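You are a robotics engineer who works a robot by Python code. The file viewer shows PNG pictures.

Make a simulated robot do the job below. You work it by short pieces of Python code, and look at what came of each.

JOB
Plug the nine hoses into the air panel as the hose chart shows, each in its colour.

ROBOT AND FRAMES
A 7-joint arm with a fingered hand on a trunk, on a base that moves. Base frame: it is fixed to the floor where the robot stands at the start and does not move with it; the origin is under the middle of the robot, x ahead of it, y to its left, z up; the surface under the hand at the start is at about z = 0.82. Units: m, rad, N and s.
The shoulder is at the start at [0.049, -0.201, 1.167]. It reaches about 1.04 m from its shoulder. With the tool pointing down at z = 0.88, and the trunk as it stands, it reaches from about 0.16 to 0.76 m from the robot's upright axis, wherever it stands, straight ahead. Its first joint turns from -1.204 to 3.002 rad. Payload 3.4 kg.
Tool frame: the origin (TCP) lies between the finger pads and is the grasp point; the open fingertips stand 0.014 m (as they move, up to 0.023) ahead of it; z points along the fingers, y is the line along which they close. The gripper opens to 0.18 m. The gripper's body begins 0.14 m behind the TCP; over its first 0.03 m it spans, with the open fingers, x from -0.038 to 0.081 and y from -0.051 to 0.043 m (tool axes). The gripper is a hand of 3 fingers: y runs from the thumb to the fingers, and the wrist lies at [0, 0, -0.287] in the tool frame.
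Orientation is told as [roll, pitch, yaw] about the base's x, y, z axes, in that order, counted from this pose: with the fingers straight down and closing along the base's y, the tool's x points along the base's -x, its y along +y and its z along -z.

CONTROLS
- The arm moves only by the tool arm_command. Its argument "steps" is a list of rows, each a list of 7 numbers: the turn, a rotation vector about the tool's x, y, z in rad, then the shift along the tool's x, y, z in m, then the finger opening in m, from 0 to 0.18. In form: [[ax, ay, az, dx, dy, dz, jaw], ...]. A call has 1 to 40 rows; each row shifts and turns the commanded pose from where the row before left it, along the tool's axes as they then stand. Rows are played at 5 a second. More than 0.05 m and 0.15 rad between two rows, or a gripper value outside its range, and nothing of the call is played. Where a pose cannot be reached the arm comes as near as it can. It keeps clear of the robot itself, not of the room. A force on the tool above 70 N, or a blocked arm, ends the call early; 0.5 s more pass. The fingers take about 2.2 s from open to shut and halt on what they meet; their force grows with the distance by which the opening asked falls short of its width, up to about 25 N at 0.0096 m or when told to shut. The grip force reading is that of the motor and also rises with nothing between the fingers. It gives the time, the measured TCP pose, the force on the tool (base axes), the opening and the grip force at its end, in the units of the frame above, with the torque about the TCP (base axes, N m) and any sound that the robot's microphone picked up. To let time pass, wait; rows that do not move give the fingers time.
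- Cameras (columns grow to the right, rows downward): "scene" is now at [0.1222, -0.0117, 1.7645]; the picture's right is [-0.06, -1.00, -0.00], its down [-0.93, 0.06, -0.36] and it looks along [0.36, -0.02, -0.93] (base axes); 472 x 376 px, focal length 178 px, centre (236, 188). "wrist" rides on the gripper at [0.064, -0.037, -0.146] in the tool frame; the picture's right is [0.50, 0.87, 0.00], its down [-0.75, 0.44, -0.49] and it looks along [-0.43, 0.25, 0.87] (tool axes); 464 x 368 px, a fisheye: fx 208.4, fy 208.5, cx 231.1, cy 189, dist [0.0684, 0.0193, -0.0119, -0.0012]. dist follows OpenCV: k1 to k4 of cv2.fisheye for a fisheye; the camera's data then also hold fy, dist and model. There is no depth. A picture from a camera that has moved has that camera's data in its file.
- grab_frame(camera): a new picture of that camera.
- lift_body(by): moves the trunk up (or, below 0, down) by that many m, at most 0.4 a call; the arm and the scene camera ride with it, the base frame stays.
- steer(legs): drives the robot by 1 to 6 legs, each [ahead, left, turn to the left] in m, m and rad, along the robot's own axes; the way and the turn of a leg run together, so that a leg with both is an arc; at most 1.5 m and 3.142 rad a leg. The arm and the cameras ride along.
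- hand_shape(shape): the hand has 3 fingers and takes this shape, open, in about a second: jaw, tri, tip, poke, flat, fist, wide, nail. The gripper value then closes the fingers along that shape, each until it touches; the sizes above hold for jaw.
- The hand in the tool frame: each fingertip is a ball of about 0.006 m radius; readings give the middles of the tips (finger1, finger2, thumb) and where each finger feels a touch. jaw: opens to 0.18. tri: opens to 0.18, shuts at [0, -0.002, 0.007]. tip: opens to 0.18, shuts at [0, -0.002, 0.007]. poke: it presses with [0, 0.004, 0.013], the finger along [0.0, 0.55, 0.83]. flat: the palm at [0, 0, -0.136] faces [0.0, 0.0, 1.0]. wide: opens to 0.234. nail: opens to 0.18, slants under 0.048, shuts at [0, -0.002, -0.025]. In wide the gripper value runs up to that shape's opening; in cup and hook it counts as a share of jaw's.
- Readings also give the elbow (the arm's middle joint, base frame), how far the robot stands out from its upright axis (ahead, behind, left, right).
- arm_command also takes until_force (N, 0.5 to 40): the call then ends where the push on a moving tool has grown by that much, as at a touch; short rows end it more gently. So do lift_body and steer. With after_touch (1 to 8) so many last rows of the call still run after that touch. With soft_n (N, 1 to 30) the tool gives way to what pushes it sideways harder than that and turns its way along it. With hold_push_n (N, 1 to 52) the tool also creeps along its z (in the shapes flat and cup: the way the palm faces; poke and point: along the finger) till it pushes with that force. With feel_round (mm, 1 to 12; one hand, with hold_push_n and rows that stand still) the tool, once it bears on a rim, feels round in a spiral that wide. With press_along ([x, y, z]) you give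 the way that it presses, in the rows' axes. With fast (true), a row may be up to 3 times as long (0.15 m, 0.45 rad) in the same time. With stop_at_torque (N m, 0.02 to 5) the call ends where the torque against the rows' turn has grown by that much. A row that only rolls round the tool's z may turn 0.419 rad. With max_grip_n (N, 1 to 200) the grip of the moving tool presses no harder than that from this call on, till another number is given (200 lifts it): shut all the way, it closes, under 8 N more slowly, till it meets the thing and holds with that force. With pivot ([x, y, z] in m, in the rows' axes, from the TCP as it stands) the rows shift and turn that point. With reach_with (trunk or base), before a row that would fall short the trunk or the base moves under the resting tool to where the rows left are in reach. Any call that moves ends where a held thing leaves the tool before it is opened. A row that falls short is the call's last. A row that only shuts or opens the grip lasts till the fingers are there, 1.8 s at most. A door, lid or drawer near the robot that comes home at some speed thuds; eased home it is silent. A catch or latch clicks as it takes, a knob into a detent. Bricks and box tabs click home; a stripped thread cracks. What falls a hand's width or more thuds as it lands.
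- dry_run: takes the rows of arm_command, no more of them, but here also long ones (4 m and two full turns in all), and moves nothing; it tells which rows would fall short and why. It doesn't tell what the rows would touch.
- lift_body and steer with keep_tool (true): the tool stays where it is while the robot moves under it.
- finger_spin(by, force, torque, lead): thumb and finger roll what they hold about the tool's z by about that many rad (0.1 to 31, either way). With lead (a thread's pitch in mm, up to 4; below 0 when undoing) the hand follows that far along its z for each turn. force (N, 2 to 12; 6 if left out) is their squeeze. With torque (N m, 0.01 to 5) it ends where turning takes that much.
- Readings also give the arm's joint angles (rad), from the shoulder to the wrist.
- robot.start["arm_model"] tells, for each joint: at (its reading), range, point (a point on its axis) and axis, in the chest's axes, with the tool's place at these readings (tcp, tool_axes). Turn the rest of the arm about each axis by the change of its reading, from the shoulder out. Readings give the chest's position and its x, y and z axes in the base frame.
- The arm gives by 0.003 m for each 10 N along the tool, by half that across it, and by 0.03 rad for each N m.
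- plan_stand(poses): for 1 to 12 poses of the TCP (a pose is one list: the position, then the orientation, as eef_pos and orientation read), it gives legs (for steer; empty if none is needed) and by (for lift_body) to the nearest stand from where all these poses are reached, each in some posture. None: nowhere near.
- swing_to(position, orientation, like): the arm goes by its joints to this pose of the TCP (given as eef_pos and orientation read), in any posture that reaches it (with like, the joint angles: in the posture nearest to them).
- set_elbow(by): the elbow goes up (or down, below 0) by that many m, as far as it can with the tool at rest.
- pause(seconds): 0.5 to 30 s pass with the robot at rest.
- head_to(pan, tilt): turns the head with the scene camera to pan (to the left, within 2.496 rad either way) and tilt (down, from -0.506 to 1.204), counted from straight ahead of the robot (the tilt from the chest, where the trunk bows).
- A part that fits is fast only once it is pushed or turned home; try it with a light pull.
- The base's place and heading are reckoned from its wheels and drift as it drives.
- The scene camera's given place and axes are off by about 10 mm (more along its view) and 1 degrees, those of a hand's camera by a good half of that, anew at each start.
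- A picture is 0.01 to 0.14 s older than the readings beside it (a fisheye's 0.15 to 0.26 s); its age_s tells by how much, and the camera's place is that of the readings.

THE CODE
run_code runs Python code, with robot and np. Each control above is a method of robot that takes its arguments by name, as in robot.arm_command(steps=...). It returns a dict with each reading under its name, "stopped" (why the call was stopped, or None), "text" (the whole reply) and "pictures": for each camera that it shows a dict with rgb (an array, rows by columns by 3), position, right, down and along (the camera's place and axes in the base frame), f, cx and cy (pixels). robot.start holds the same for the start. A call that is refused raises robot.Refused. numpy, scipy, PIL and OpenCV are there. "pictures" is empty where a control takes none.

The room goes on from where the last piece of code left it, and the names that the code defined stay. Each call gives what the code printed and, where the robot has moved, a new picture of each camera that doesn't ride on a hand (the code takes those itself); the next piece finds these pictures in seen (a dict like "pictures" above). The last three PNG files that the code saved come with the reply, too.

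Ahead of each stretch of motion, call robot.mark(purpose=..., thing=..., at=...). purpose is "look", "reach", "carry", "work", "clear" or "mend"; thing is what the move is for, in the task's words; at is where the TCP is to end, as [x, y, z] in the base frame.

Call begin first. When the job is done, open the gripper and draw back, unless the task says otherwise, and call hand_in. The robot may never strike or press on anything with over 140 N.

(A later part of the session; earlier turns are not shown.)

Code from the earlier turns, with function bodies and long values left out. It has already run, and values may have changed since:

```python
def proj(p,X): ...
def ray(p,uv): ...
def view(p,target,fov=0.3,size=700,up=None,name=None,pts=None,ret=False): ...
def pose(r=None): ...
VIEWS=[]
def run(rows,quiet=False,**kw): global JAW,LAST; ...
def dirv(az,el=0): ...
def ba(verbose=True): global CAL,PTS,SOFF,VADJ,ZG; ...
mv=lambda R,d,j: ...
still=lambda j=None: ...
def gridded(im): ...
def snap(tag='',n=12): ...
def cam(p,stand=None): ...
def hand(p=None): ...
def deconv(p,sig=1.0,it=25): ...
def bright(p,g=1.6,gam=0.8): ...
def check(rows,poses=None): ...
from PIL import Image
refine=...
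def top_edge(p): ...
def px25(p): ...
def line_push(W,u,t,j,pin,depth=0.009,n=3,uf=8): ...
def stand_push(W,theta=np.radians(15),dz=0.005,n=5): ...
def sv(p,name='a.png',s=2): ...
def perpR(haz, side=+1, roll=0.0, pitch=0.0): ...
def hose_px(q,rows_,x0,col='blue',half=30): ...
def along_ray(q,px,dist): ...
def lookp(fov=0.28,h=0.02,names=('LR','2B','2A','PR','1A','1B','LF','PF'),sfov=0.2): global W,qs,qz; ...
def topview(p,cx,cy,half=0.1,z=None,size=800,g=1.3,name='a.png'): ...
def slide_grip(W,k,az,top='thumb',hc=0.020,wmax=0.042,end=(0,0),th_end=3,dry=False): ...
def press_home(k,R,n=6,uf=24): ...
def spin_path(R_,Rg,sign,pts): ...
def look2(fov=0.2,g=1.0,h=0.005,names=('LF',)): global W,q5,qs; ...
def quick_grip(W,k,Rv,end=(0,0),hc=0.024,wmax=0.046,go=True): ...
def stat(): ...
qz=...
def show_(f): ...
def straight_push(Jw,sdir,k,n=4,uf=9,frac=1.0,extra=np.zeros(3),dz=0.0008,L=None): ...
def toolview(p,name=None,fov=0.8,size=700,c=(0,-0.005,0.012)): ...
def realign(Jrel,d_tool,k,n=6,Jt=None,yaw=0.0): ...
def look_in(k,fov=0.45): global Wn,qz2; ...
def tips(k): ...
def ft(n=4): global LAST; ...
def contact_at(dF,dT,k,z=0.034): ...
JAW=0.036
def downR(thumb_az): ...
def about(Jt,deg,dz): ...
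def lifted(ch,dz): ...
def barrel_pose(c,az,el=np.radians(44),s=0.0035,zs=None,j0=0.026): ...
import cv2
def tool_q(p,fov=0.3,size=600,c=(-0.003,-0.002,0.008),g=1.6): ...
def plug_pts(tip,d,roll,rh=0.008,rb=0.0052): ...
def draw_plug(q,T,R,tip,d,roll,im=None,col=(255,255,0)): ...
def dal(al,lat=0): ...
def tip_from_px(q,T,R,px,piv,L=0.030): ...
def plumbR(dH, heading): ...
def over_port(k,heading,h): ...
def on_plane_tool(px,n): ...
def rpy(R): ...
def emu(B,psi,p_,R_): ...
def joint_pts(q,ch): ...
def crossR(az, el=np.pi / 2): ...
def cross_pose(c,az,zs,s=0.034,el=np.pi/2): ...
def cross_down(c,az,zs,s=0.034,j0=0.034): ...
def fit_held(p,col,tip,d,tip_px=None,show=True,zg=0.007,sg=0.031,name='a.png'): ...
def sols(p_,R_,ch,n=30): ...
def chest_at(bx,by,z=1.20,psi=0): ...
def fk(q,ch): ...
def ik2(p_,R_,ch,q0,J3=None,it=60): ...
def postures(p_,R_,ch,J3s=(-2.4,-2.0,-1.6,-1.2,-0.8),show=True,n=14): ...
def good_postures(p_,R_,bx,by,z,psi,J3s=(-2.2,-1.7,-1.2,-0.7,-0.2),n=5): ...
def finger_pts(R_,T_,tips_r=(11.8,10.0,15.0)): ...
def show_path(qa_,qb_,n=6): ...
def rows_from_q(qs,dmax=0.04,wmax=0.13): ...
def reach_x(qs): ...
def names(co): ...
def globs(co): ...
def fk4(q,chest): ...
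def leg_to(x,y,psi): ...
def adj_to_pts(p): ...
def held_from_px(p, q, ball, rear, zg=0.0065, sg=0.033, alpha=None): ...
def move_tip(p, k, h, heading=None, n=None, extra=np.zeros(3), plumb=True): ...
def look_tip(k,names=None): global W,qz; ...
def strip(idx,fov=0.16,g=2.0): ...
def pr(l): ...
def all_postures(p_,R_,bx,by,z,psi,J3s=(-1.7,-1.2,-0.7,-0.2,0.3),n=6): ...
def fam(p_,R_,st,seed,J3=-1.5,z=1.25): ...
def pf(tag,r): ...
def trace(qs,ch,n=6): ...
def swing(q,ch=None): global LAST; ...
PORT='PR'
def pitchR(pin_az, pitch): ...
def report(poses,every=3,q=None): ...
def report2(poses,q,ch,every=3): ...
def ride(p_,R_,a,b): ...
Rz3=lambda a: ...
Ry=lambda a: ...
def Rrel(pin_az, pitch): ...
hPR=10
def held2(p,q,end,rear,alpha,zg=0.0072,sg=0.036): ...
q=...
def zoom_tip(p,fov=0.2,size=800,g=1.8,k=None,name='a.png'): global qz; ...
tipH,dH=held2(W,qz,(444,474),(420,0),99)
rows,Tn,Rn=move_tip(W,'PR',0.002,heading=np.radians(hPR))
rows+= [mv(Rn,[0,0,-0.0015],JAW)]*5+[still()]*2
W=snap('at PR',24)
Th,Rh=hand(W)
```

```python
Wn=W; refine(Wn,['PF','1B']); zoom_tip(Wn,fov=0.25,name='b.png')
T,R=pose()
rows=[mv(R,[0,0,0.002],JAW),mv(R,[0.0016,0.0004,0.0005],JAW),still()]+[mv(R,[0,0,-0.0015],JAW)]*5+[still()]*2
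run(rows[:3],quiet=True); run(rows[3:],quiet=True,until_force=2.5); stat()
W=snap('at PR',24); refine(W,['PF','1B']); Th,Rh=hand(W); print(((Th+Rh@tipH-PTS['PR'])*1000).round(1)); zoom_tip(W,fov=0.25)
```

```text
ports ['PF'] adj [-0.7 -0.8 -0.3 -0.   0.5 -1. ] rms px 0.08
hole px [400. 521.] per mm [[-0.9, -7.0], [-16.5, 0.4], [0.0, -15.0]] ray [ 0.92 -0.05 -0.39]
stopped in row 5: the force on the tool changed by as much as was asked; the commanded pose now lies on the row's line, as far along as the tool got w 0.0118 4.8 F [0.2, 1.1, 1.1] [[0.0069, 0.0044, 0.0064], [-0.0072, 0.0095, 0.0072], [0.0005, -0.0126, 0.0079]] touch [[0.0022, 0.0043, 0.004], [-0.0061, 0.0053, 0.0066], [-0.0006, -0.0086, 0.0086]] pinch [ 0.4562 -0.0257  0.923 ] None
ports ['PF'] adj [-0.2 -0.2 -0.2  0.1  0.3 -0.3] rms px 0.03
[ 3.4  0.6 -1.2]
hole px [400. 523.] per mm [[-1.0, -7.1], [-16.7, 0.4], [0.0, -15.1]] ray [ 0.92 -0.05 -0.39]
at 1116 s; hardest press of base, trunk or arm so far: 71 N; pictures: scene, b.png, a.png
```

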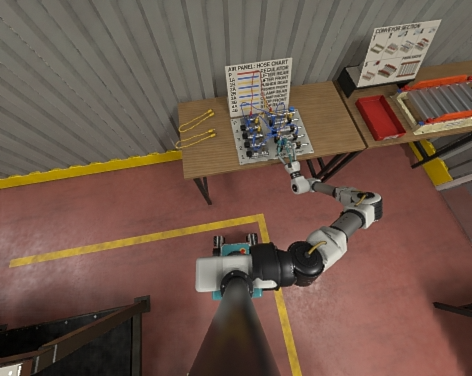

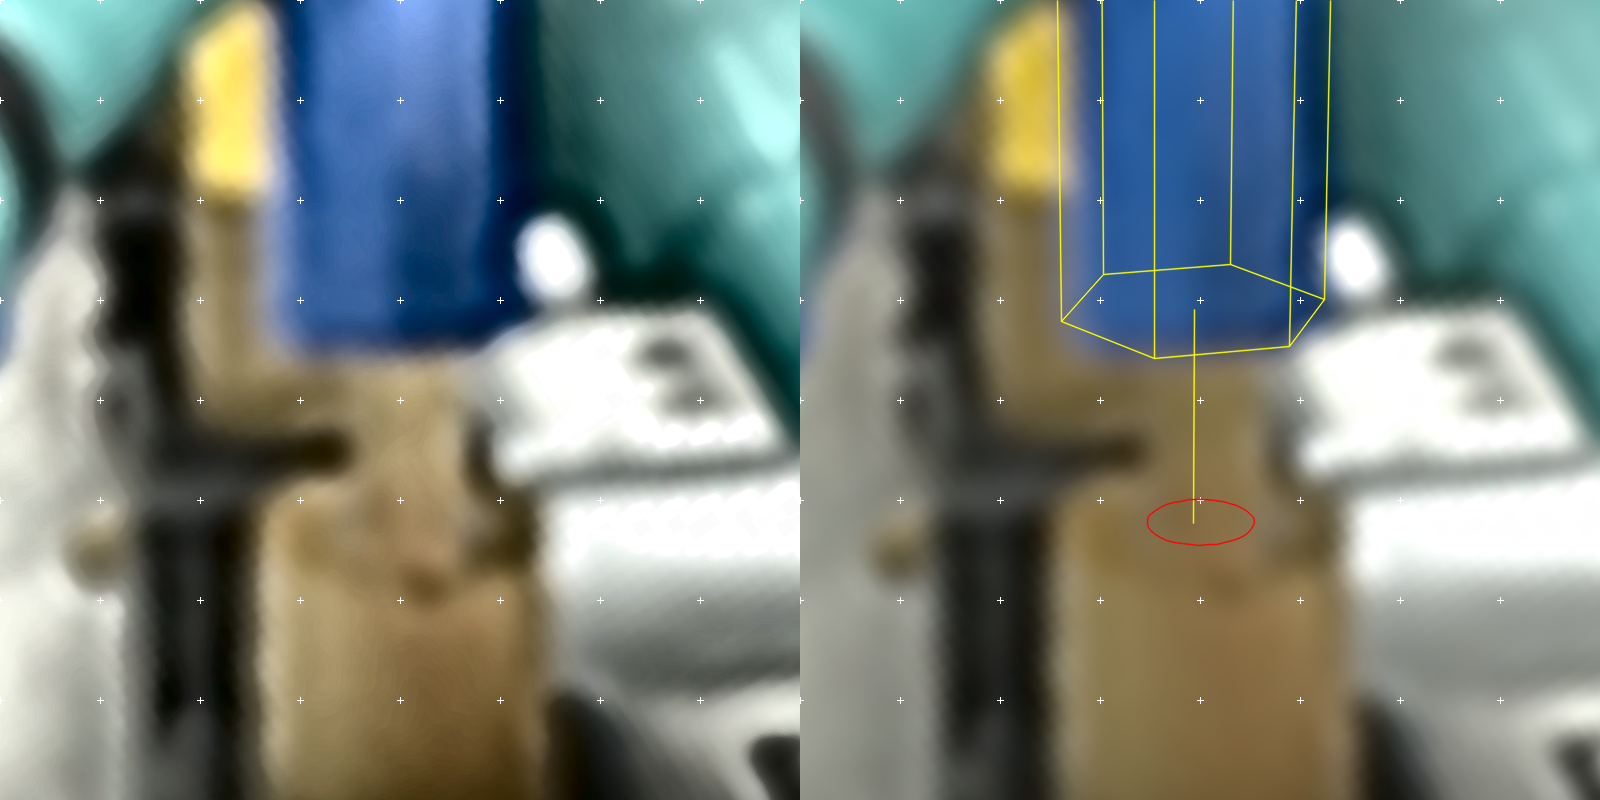

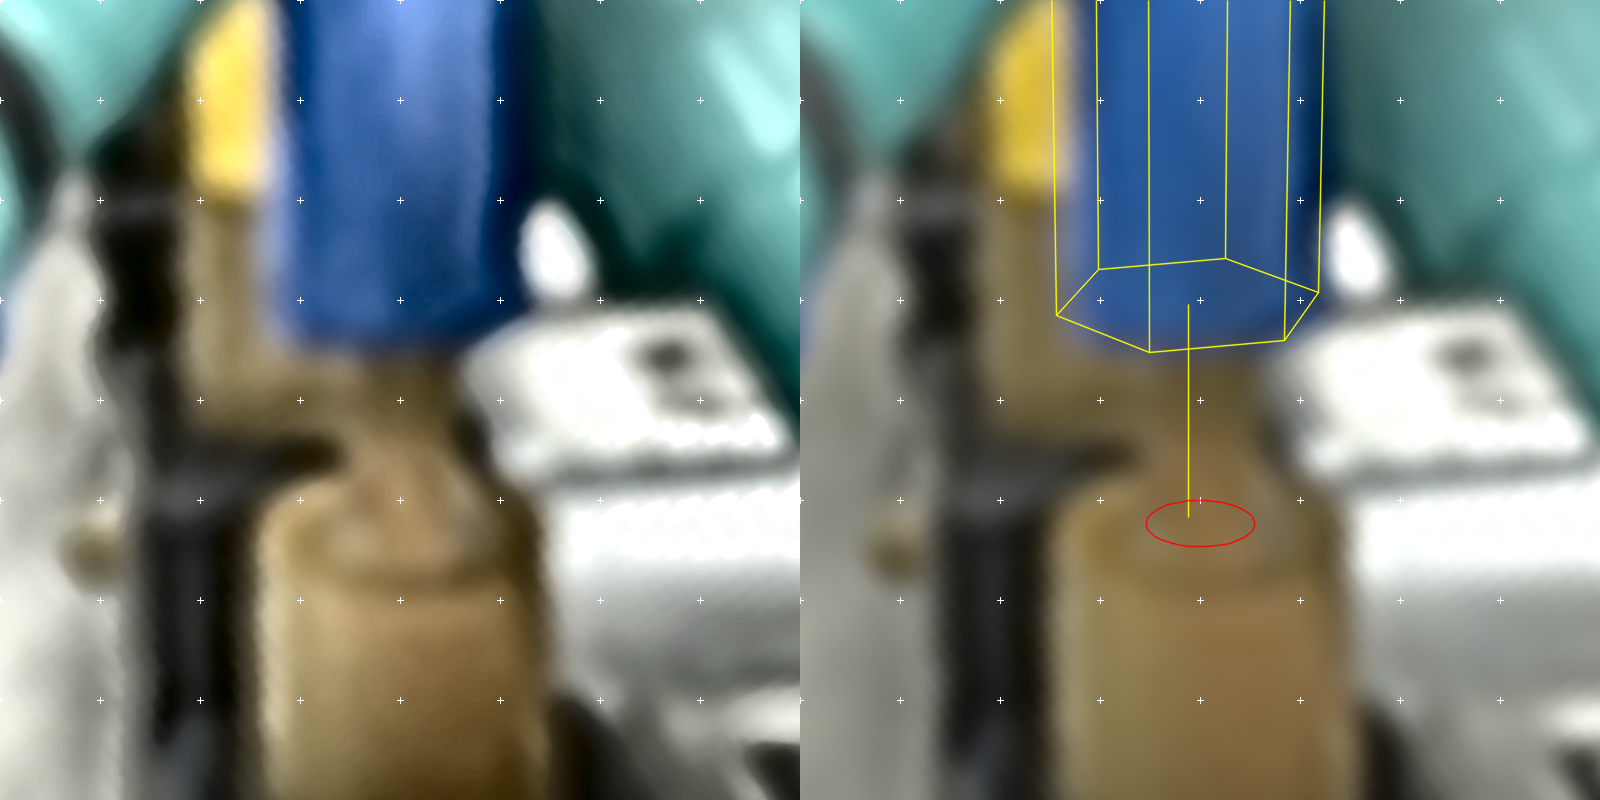

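```python
T,R=pose()
run([mv(R,[0,0,-0.0015],JAW)]*2+[still()]*3,quiet=True); stat()
W=snap('at PR',24); refine(W,['PF','1B']); Th,Rh=hand(W); print(((Th+Rh@tipH-PTS['PR'])*1000).round(1)); zoom_tip(W,fov=0.25)
```

```text
None w 0.0101 3.0 F [0.22, 0.25, 3.53] [[0.0088, 0.0042, 0.0064], [-0.0061, 0.0085, 0.0072], [0.0001, -0.0137, 0.0082]] touch [[0.0032, 0.0032, 0.0049], [-0.0049, 0.005, 0.0059], [0.0, -0.0091, 0.0086]] pinch [ 0.4562 -0.0242  0.9233] None
ports ['PF', '1B'] adj [-0.9 -0.7 -1.3 -1.5  0.9 -0.3] rms px 0.09
[ 2.5  0.6 -2. ]
hole px [400. 523.] per mm [[-1.0, -7.0], [-16.6, 0.4], [0.0, -15.2]] ray [ 0.92 -0.06 -0.38]
at 1118 s; hardest press of base, trunk or arm so far: 71 N; pictures: scene, a.png
```

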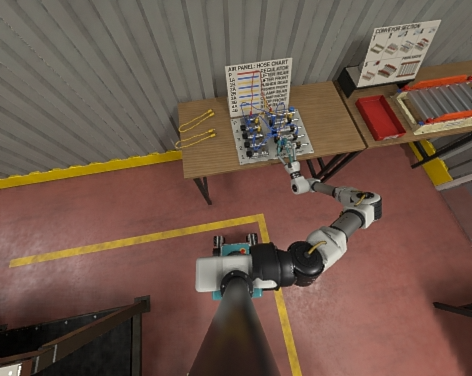

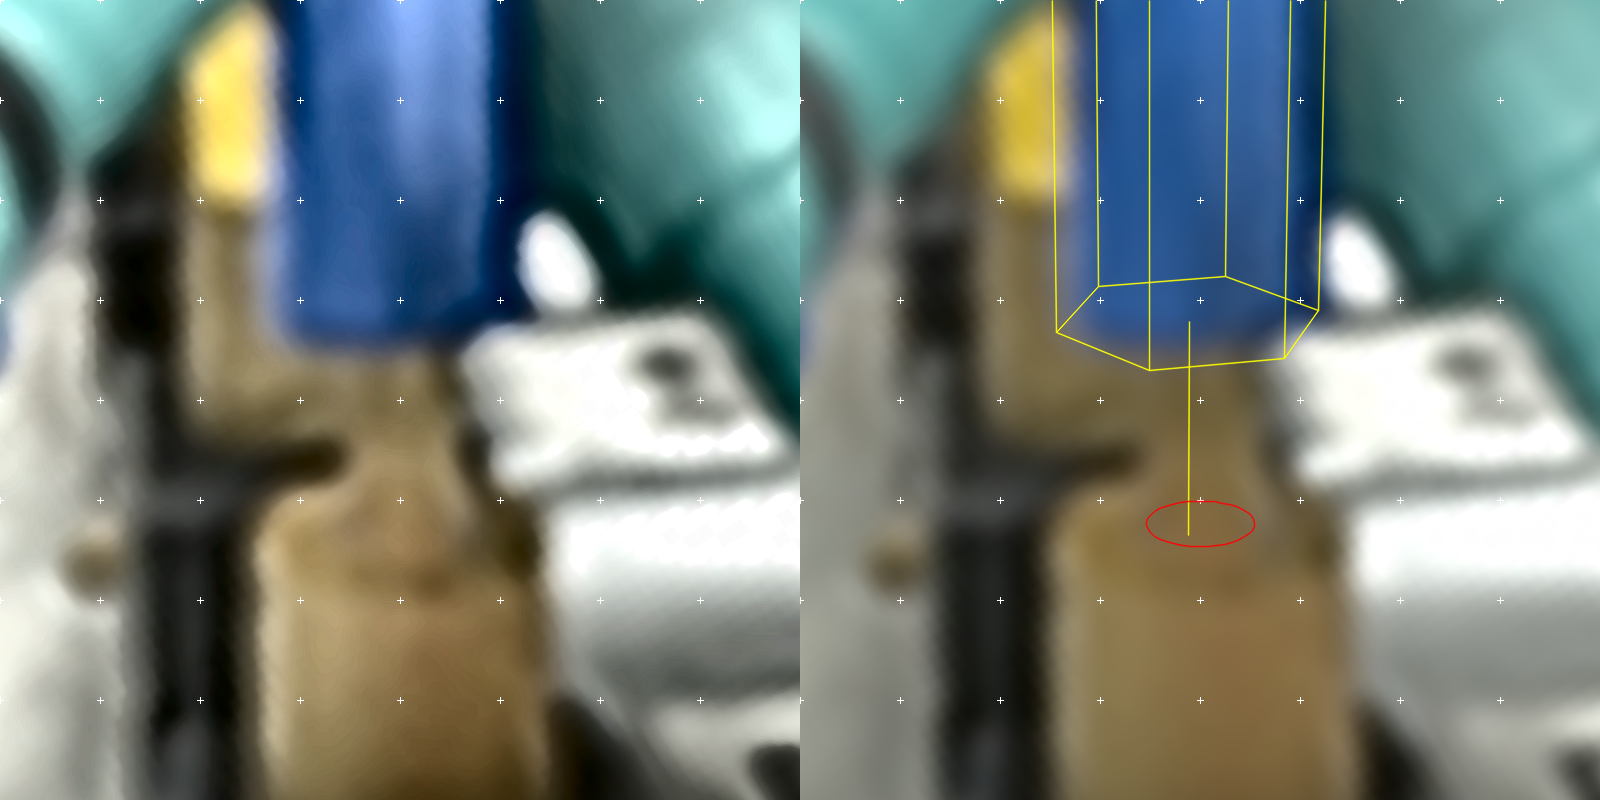

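```python
T,R=pose()
rows=[mv(R,[0,0,0.0025],JAW),mv(R,[0,0,0.002],JAW),mv(R,[0.0017,0.0,0.0005],JAW),still(),still()]
run(rows,quiet=True); stat()
W=snap('at PR',24); refine(W,['PF','1B']); Th,Rh=hand(W); print(((Th+Rh@tipH-PTS['PR'])*1000).round(1)); zoom_tip(W,fov=0.25)
```

```text
None w 0.0096 0.8 F [-0.25, 0.17, -0.21] [[0.0081, 0.0052, 0.0068], [-0.0078, 0.0102, 0.0082], [0.0001, -0.0137, 0.0082]] touch [None, [-0.008, 0.0054, 0.0065], [-0.0007, -0.0092, 0.0089]] pinch [ 0.4585 -0.0247  0.9262] None
ports ['PF', '1B'] adj [-1.2 -0.8 -0.3 -1.2  0.5 -0.5] rms px 0.08
[3.8 0.4 1. ]
hole px [400. 522.] per mm [[-1.0, -7.2], [-16.6, 0.4], [0.0, -15.0]] ray [ 0.91 -0.05 -0.4 ]
at 1120 s; hardest press of base, trunk or arm so far: 71 N; pictures: scene, a.png
```

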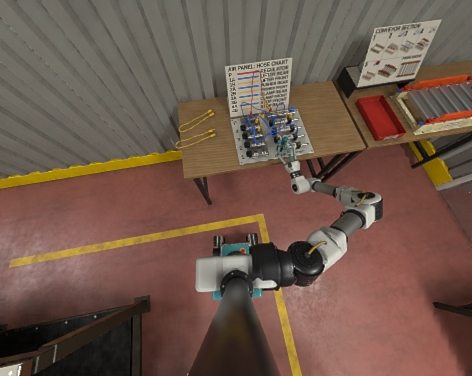

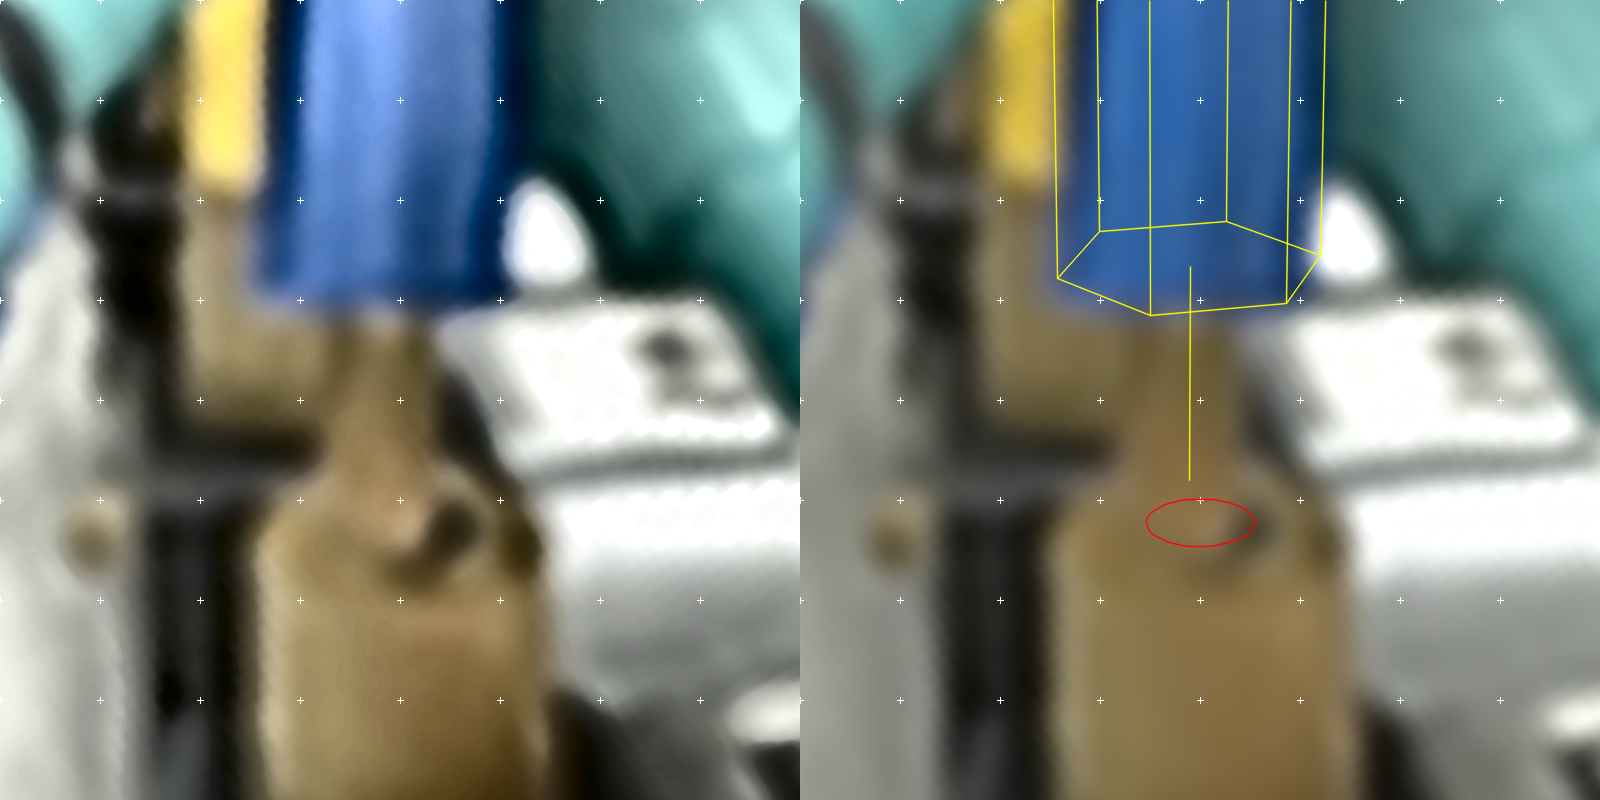

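```python
W3=snap('at PR',40); W3['adj']=W['adj']
Th,Rh=hand(W3)
qv=view(bright(deconv(cam(W3),1.0,12),1.7),np.array(PTS['PR'])+[0,0,0.024],fov=0.42,size=900,up=[0,0,1],ret=True)
im=np.ascontiguousarray(np.asarray(qv['rgb']).astype(np.uint8))
# for comparison: the plug at 2A, which stood plumb
Wc=VIEWS[384]; Tc,Rc=hand(Wc)
qc=view(bright(deconv(cam(Wc),1.0,12),1.7),Tc+Rc@np.array([-0.017,-0.009,0.008]),fov=0.42,size=900,up=[0,0,1],ret=True)
Image.fromarray(np.hstack([gridded(im),gridded(np.ascontiguousarray(np.asarray(qc['rgb']).astype(np.uint8)))])).save('a.png'); print(qv['along'],qc['along'],qv['f'],np.linalg.norm(qv['position']-PTS['PR']))
```

```text
[ 0.94303688 -0.05607099 -0.3279291 ] [-0.30659666 -0.87758089 -0.36857871] 2111.264142172145 0.19140576974135723
at 1120 s; hardest press of base, trunk or arm so far: 71 N; pictures: a.png
```

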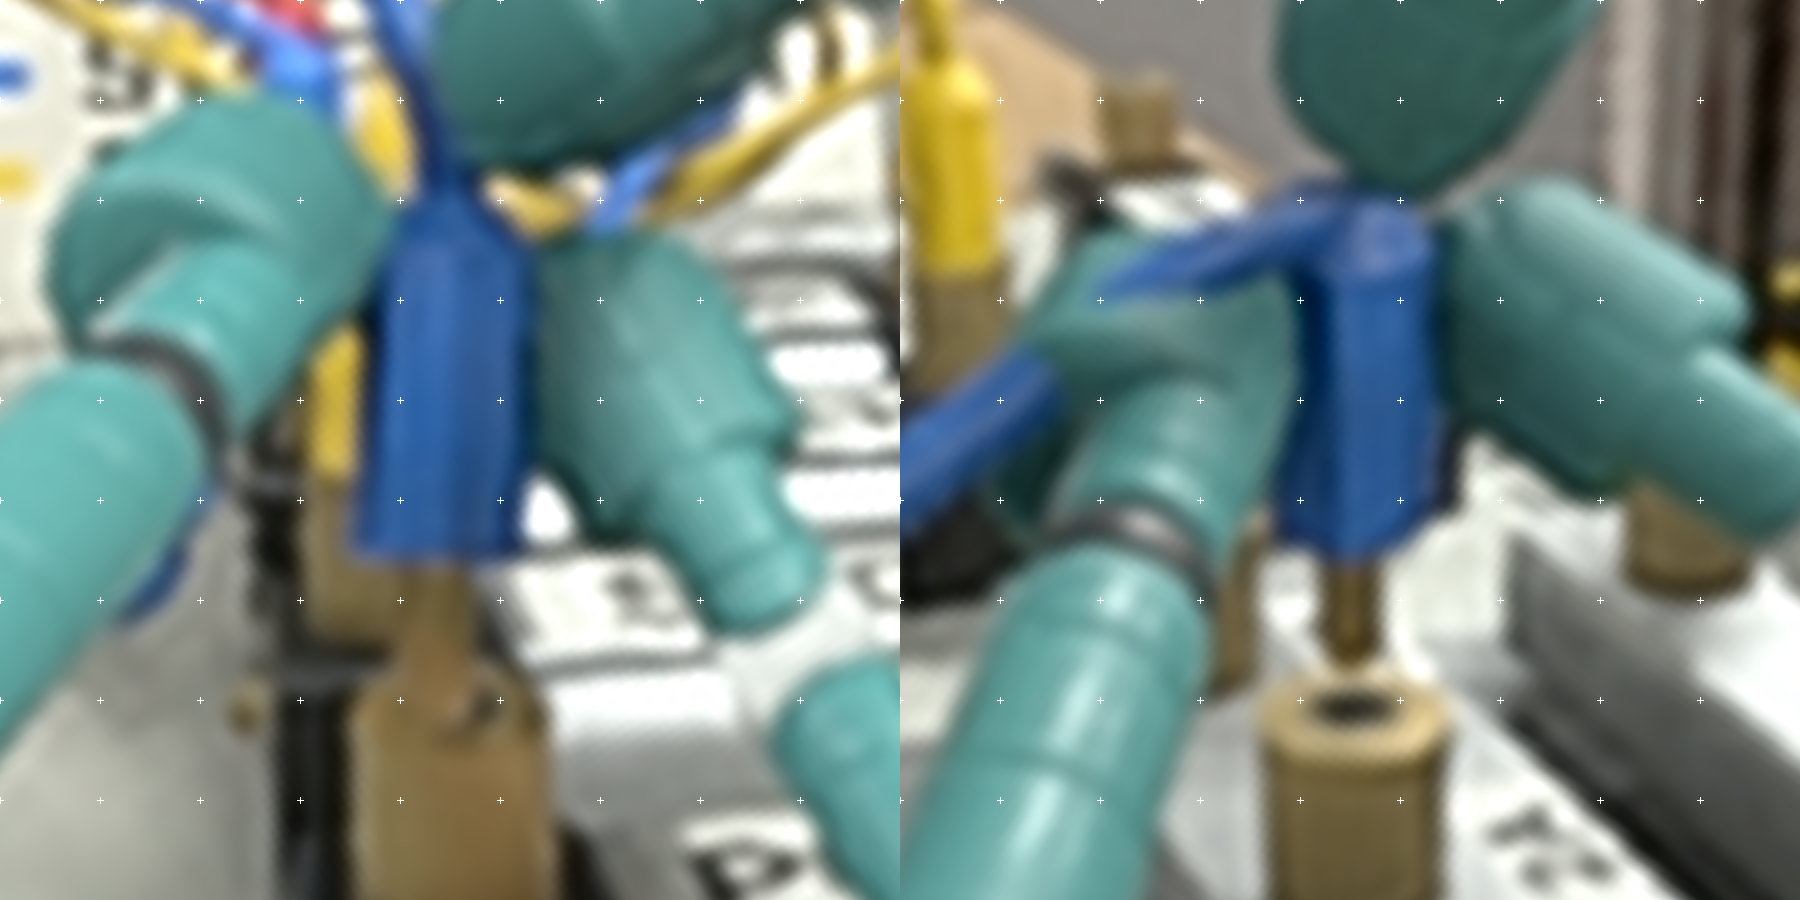

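```python
for al in (110,115,120,125):
    print(al,end=' '); held2(W3,qv,(436,714),(450,195),al,zg=0.0078,sg=0.040)
print(Th,Rh[:,2])
```

```text
110 tip [-41.7  -6.7  -5.9] az -173.2 len 45.4 tip-port [-4.   1.5  0.8] dir [-0.201  0.039 -0.979]
115 tip [-39.3  -7.5  -9.1] az -171.7 len 44.6 tip-port [-7.6  1.7  2.6] dir [-0.288  0.044 -0.957]
120 tip [-37.   -8.2 -12.2] az -170.1 len 44.1 tip-port [-11.1   1.8   4.3] dir [-0.374  0.049 -0.926]
125 tip [-34.9  -8.9 -15.1] az -168.3 len 44.1 tip-port [-14.5   2.    6. ] dir [-0.457  0.053 -0.888]
[ 0.45037335 -0.02769575  0.92535097] [0.97133575 0.17825082 0.15726889]
at 1120 s; hardest press of base, trunk or arm so far: 71 N; pictures: none, as the robot has not moved
```

```python
tipH,dH=held2(W3,qv,(436,714),(450,195),117,zg=0.0078,sg=0.040)
T,R=pose()
rows=[mv(R,[0.003,-0.0006,0.0005],JAW),mv(R,[0.004,-0.0008,0],JAW),mv(R,[0.002,-0.0002,-0.0005],JAW)]
run(rows,quiet=True); run([mv(R,[0,0,-0.0015],JAW)]*5+[still()]*2,quiet=True,until_force=2); stat()
W=snap('at PR',32); refine(W,['PF','1B']); Th,Rh=hand(W); print(((Th+Rh@tipH-PTS['PR'])*1000).round(1))
def side(p,name='a.png',k=None):
    global qv
    k=k or PORT
    qv=view(bright(deconv(cam(p),1.0,12),1.7),np.array(PTS[k])+[0,0,0.02],fov=0.42,size=900,up=[0,0,1],ret=True)
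    im=gridded(np.ascontiguousarray(np.asarray(qv['rgb']).astype(np.uint8))); im2=im.copy(); Th,Rh=hand(p); draw_plug(qv,Th,Rh,tipH,dH,0.0,im=im2)
    h0=proj(qv,PTS[k]); cv2.circle(im2,tuple(np.round(h0).astype(int)),3,(255,0,0),-1)
    Image.fromarray(np.hstack([im,im2])).save(name); print('hole px',h0.round(),'per mm',[(proj(qv,np.array(PTS[k])+np.eye(3)[i]*0.001)-h0).round(1).tolist() for i in range(3)])
side(W)
```

```text
tip [-38.4  -7.7 -10.4] az -171.1 len 44.3 tip-port [-9.1  1.7  3.3] dir [-0.323  0.046 -0.945]
stopped in row 7: the force on the tool changed by as much as was asked; the commanded pose now lies on the row's line, as far along as the tool got w 0.0102 0.8 F [-0.14, -0.39, 1.8] [[0.0094, 0.0047, 0.0068], [-0.0091, 0.0098, 0.0084], [0.0001, -0.0137, 0.0082]] touch [None, [-0.0072, 0.0051, 0.0065], [-0.0008, -0.0093, 0.0091]] pinch [ 0.4673 -0.0264  0.9198] None
ports ['PF'] adj [-0.4 -0.2 -0.4  0.2  0.5 -0.4] rms px 0.05
[ 0.6  0.4 -2.5]
hole px [450. 672.] per mm [[-0.6, -5.1], [-11.8, 0.3], [0.0, -10.7]]
at 1126 s; hardest press of base, trunk or arm so far: 71 N; pictures: scene, a.png
```

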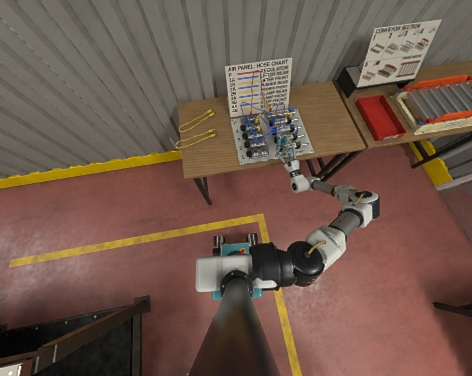

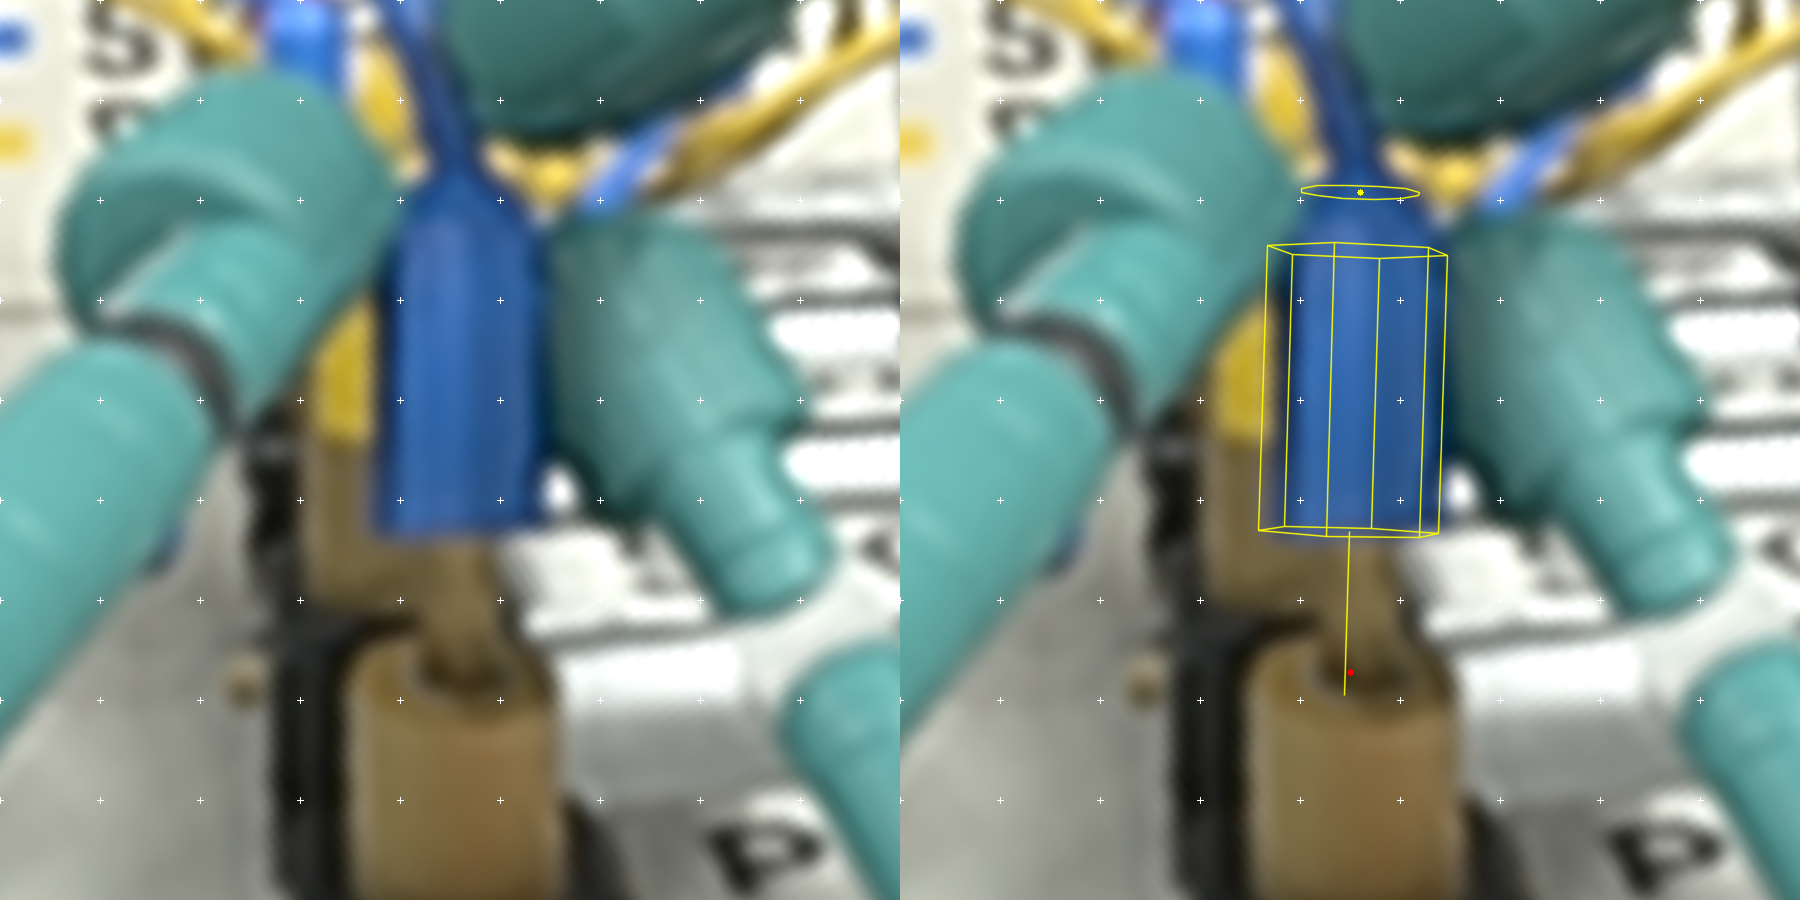

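```python
robot.mark(purpose='work',thing='push blue plug home in PUSHER REAR',at=[0.448,-0.028,0.908])
T,R=pose(); b=-dirv(np.radians(8))
run([mv(R,b*0.0028+[0,0,-0.0005],JAW)]*4+[still()]*3,quiet=True); stat()
W=snap('at PR',32); refine(W,['PF','1B']); side(W)
```

```text
None w 0.0102 0.9 F [1.0, 0.19, 3.26] [[0.0094, 0.0047, 0.0068], [-0.0091, 0.0098, 0.0084], [0.0001, -0.0137, 0.0082]] touch [None, [-0.0075, 0.005, 0.0069], [-0.0014, -0.0088, 0.008]] pinch [ 0.4558 -0.0274  0.919 ] None
ports ['PF'] adj [-0.6 -0.8 -0.3 -0.1  0.4 -1. ] rms px 0.07
hole px [450. 663.] per mm [[-0.4, -4.5], [-11.2, 0.2], [0.0, -10.3]]
at 1128 s; hardest press of base, trunk or arm so far: 71 N; pictures: scene, a.png
```

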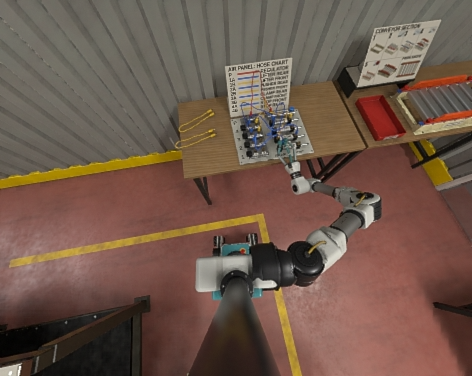

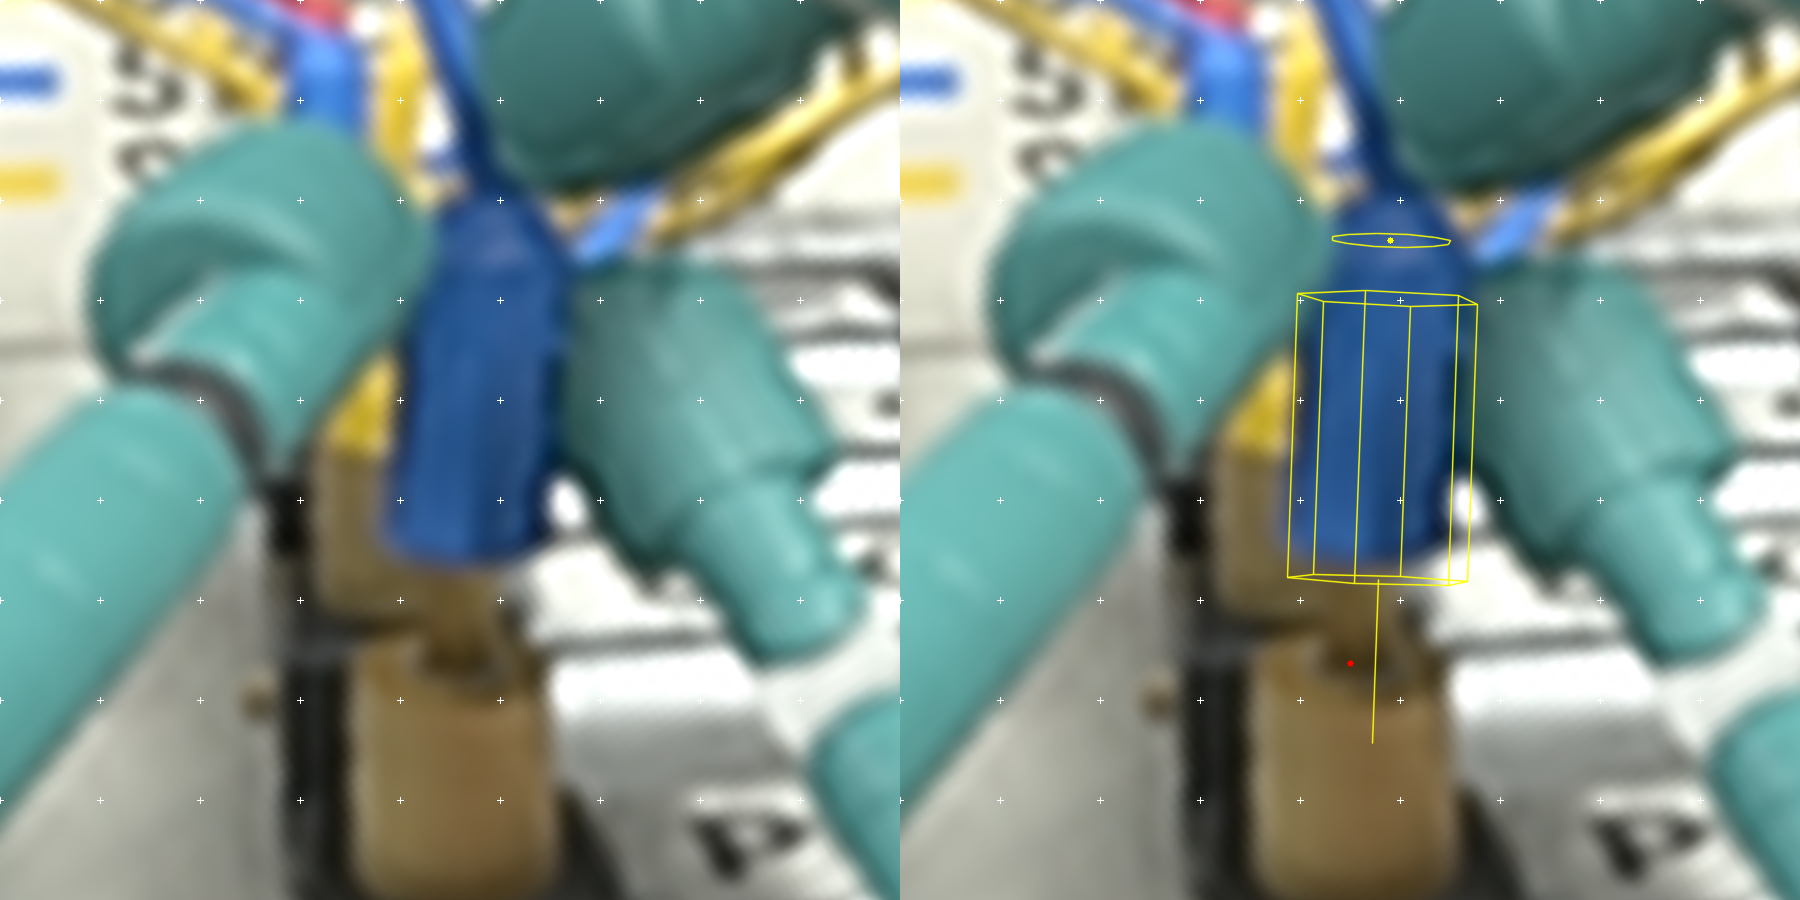

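```python
def top_of(p,q,uv,zg=0.008):
    Th,Rh=hand(p); C=Rh.T@(np.array(q['position'])-Th); r=Rh.T@ray(q,np.array(uv,float)); g=C+r*(zg-C[2])/r[2]; X=Th+Rh@g
    print('top in hand',(g*1000).round(1),'top-port',((X-PTS[PORT])*1000).round(1)); return X-PTS[PORT]
e=top_of(W,qv,(492,245))
T,R=pose()
run([mv(R,[-e[0]/2,-e[1]/2,-0.0003],JAW)]*2+[mv(R,[0,0,-0.001],JAW)]*2+[still()]*3,quiet=True); stat()
W=snap('at PR',32); refine(W,['PF','1B']); side(W)
```

```text
top in hand [-0.5 -2.   8. ] top-port [ 2.4 -3.7 37.5]
None w 0.0102 0.2 F [0.9, 0.1, 3.92] [[0.0097, 0.0046, 0.0072], [-0.0081, 0.0101, 0.0075], [0.0001, -0.0137, 0.0082]] touch [[0.0043, 0.0045, 0.0063], [-0.0079, 0.0054, 0.0068], [-0.0002, -0.009, 0.0085]] pinch [ 0.4535 -0.0244  0.9165] None
ports ['1B'] adj [-0.1  0.1 -0.1  0.   0.1  0.2] rms px 0.02
hole px [450. 663.] per mm [[-0.7, -4.3], [-11.1, 0.3], [0.0, -10.3]]
at 1129 s; hardest press of base, trunk or arm so far: 71 N; pictures: scene, a.png
```

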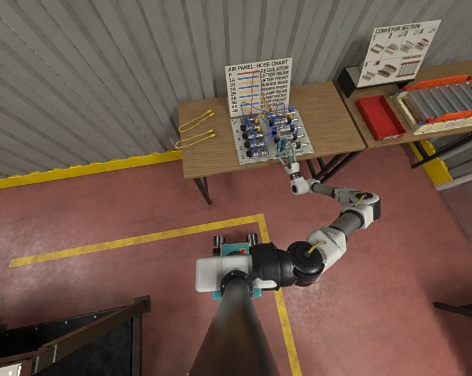

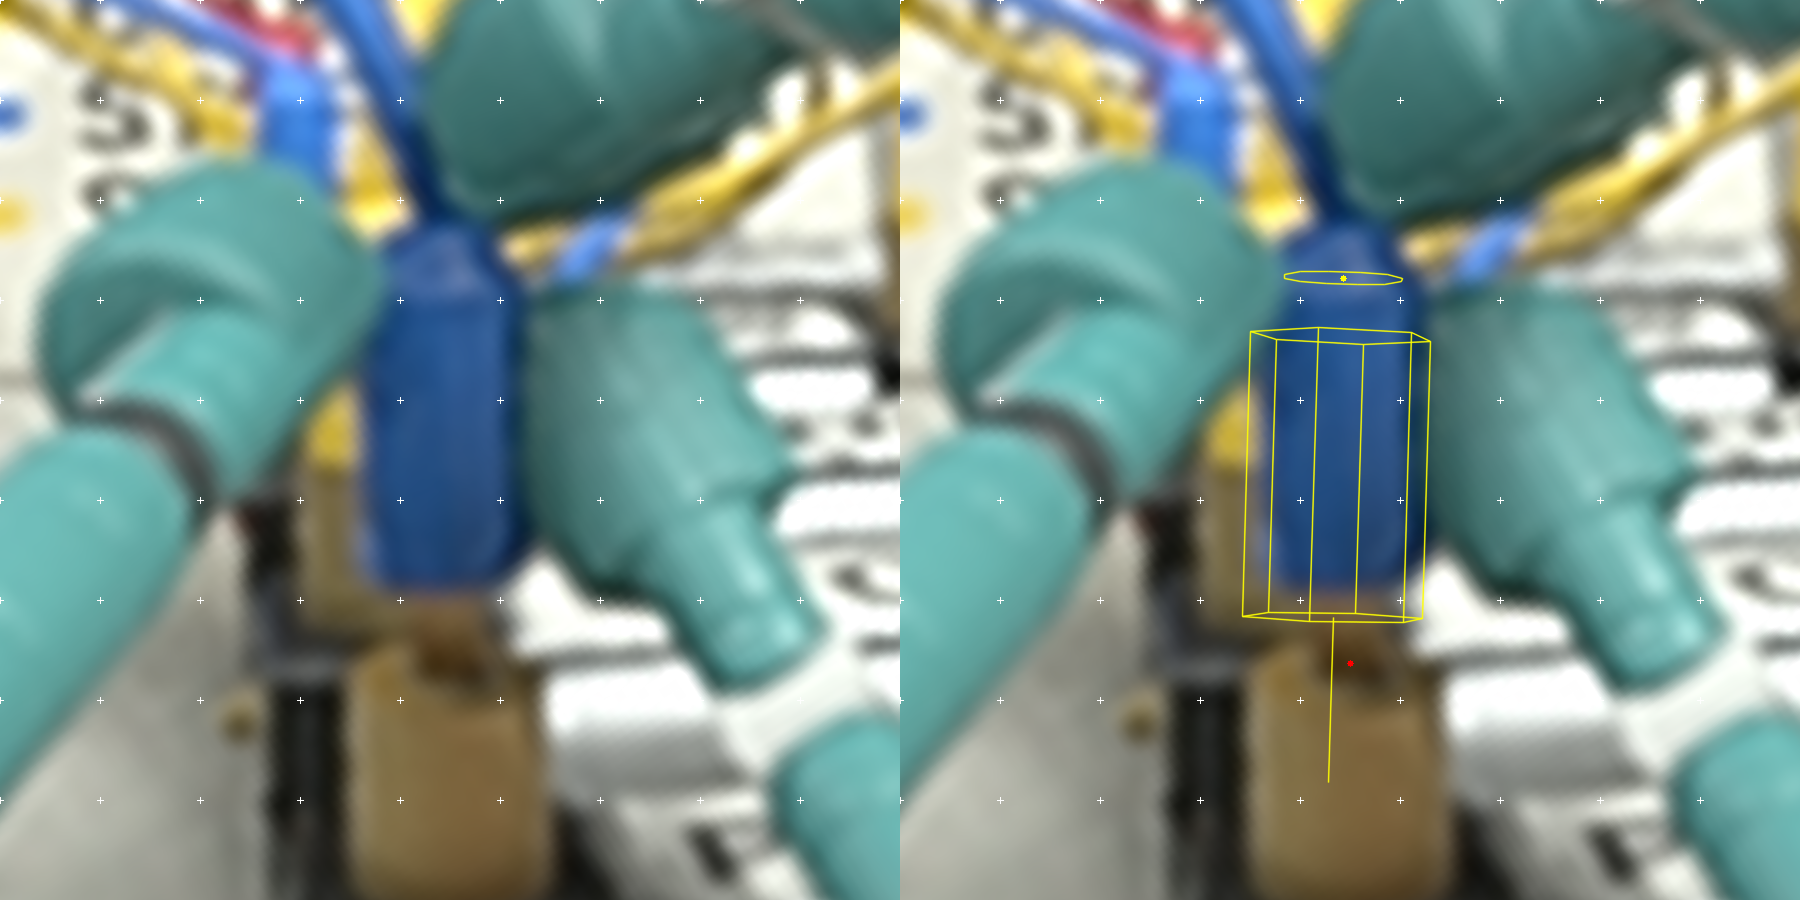

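```python
T,R=pose()
run([mv(R,[0.0008,0,-0.001],0.006),mv(R,[0,0,-0.0015],0.006)]+[mv(R,[0,0,-0.0015],0.006)]*3+[still(0.006)]*3,quiet=True,max_grip_n=12); stat()
W=snap('at PR',32); refine(W,['PF','1B']); side(W)
```

```text
None w 0.0093 9.1 F [-0.35, 0.22, 8.42] [[0.0091, 0.0036, 0.0064], [-0.0043, 0.0103, 0.006], [0.0001, -0.0123, 0.0063]] touch [[0.0051, 0.0034, 0.0057], [-0.005, 0.0063, 0.0059], [0.0002, -0.0096, 0.0085]] pinch [ 0.4552 -0.0239  0.913 ] None
no ports
hole px [450. 666.] per mm [[-0.8, -4.2], [-11.2, 0.3], [0.0, -10.5]]
at 1131 s; hardest press of base, trunk or arm so far: 71 N; pictures: scene, a.png
```

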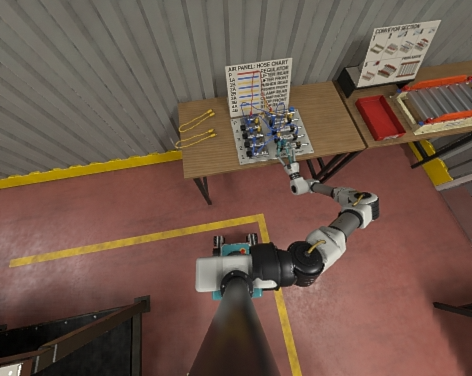

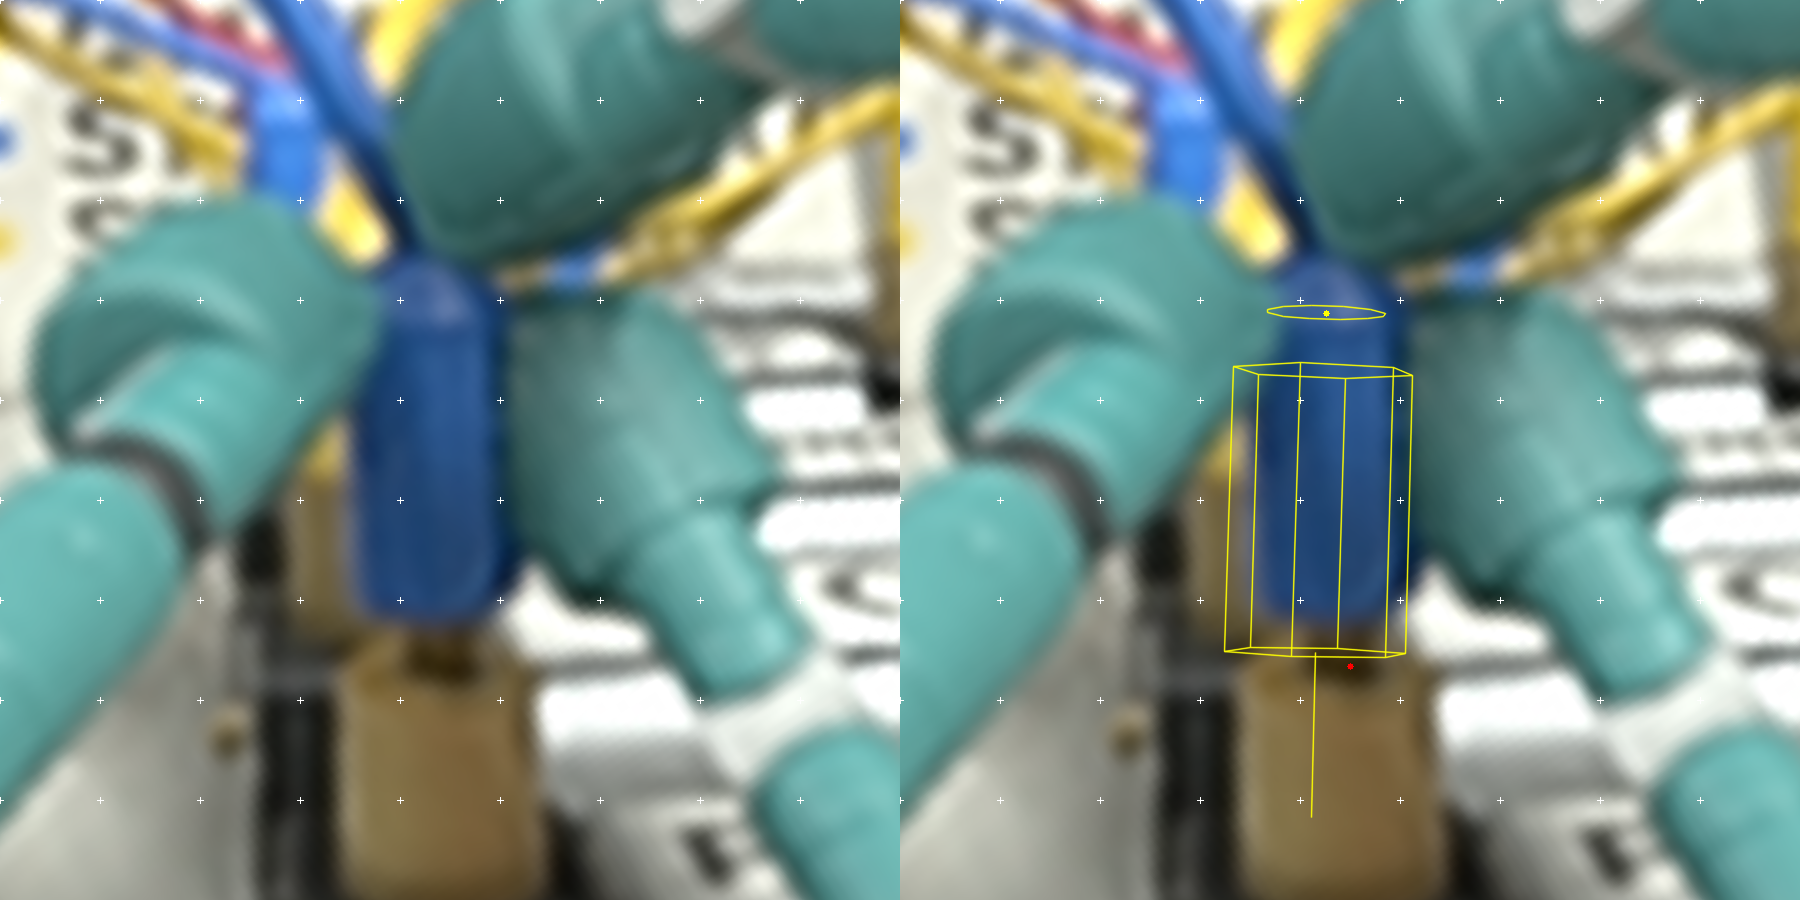

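```python
T,R=pose()
run([mv(R,[0.0003,-0.0003,-0.0015],0.006)]*2+[mv(R,[0,0,-0.0015],0.006)]*2+[still(0.006)]*3,quiet=True); stat()
W=snap('at PR',32); side(W)
```

```text
None w 0.0093 8.3 F [-2.09, 0.83, 14.43] [[0.0111, 0.003, 0.0079], [-0.0032, 0.0098, 0.0059], [0.0001, -0.0123, 0.0063]] touch [[0.0071, 0.0031, 0.0065], [-0.0034, 0.0061, 0.0061], [-0.0002, -0.0086, 0.0077]] pinch [ 0.4558 -0.0251  0.9111] None
hole px [450. 670.] per mm [[-0.7, -4.1], [-11.4, 0.3], [0.0, -10.7]]
at 1133 s; hardest press of base, trunk or arm so far: 71 N; pictures: scene, a.png
```

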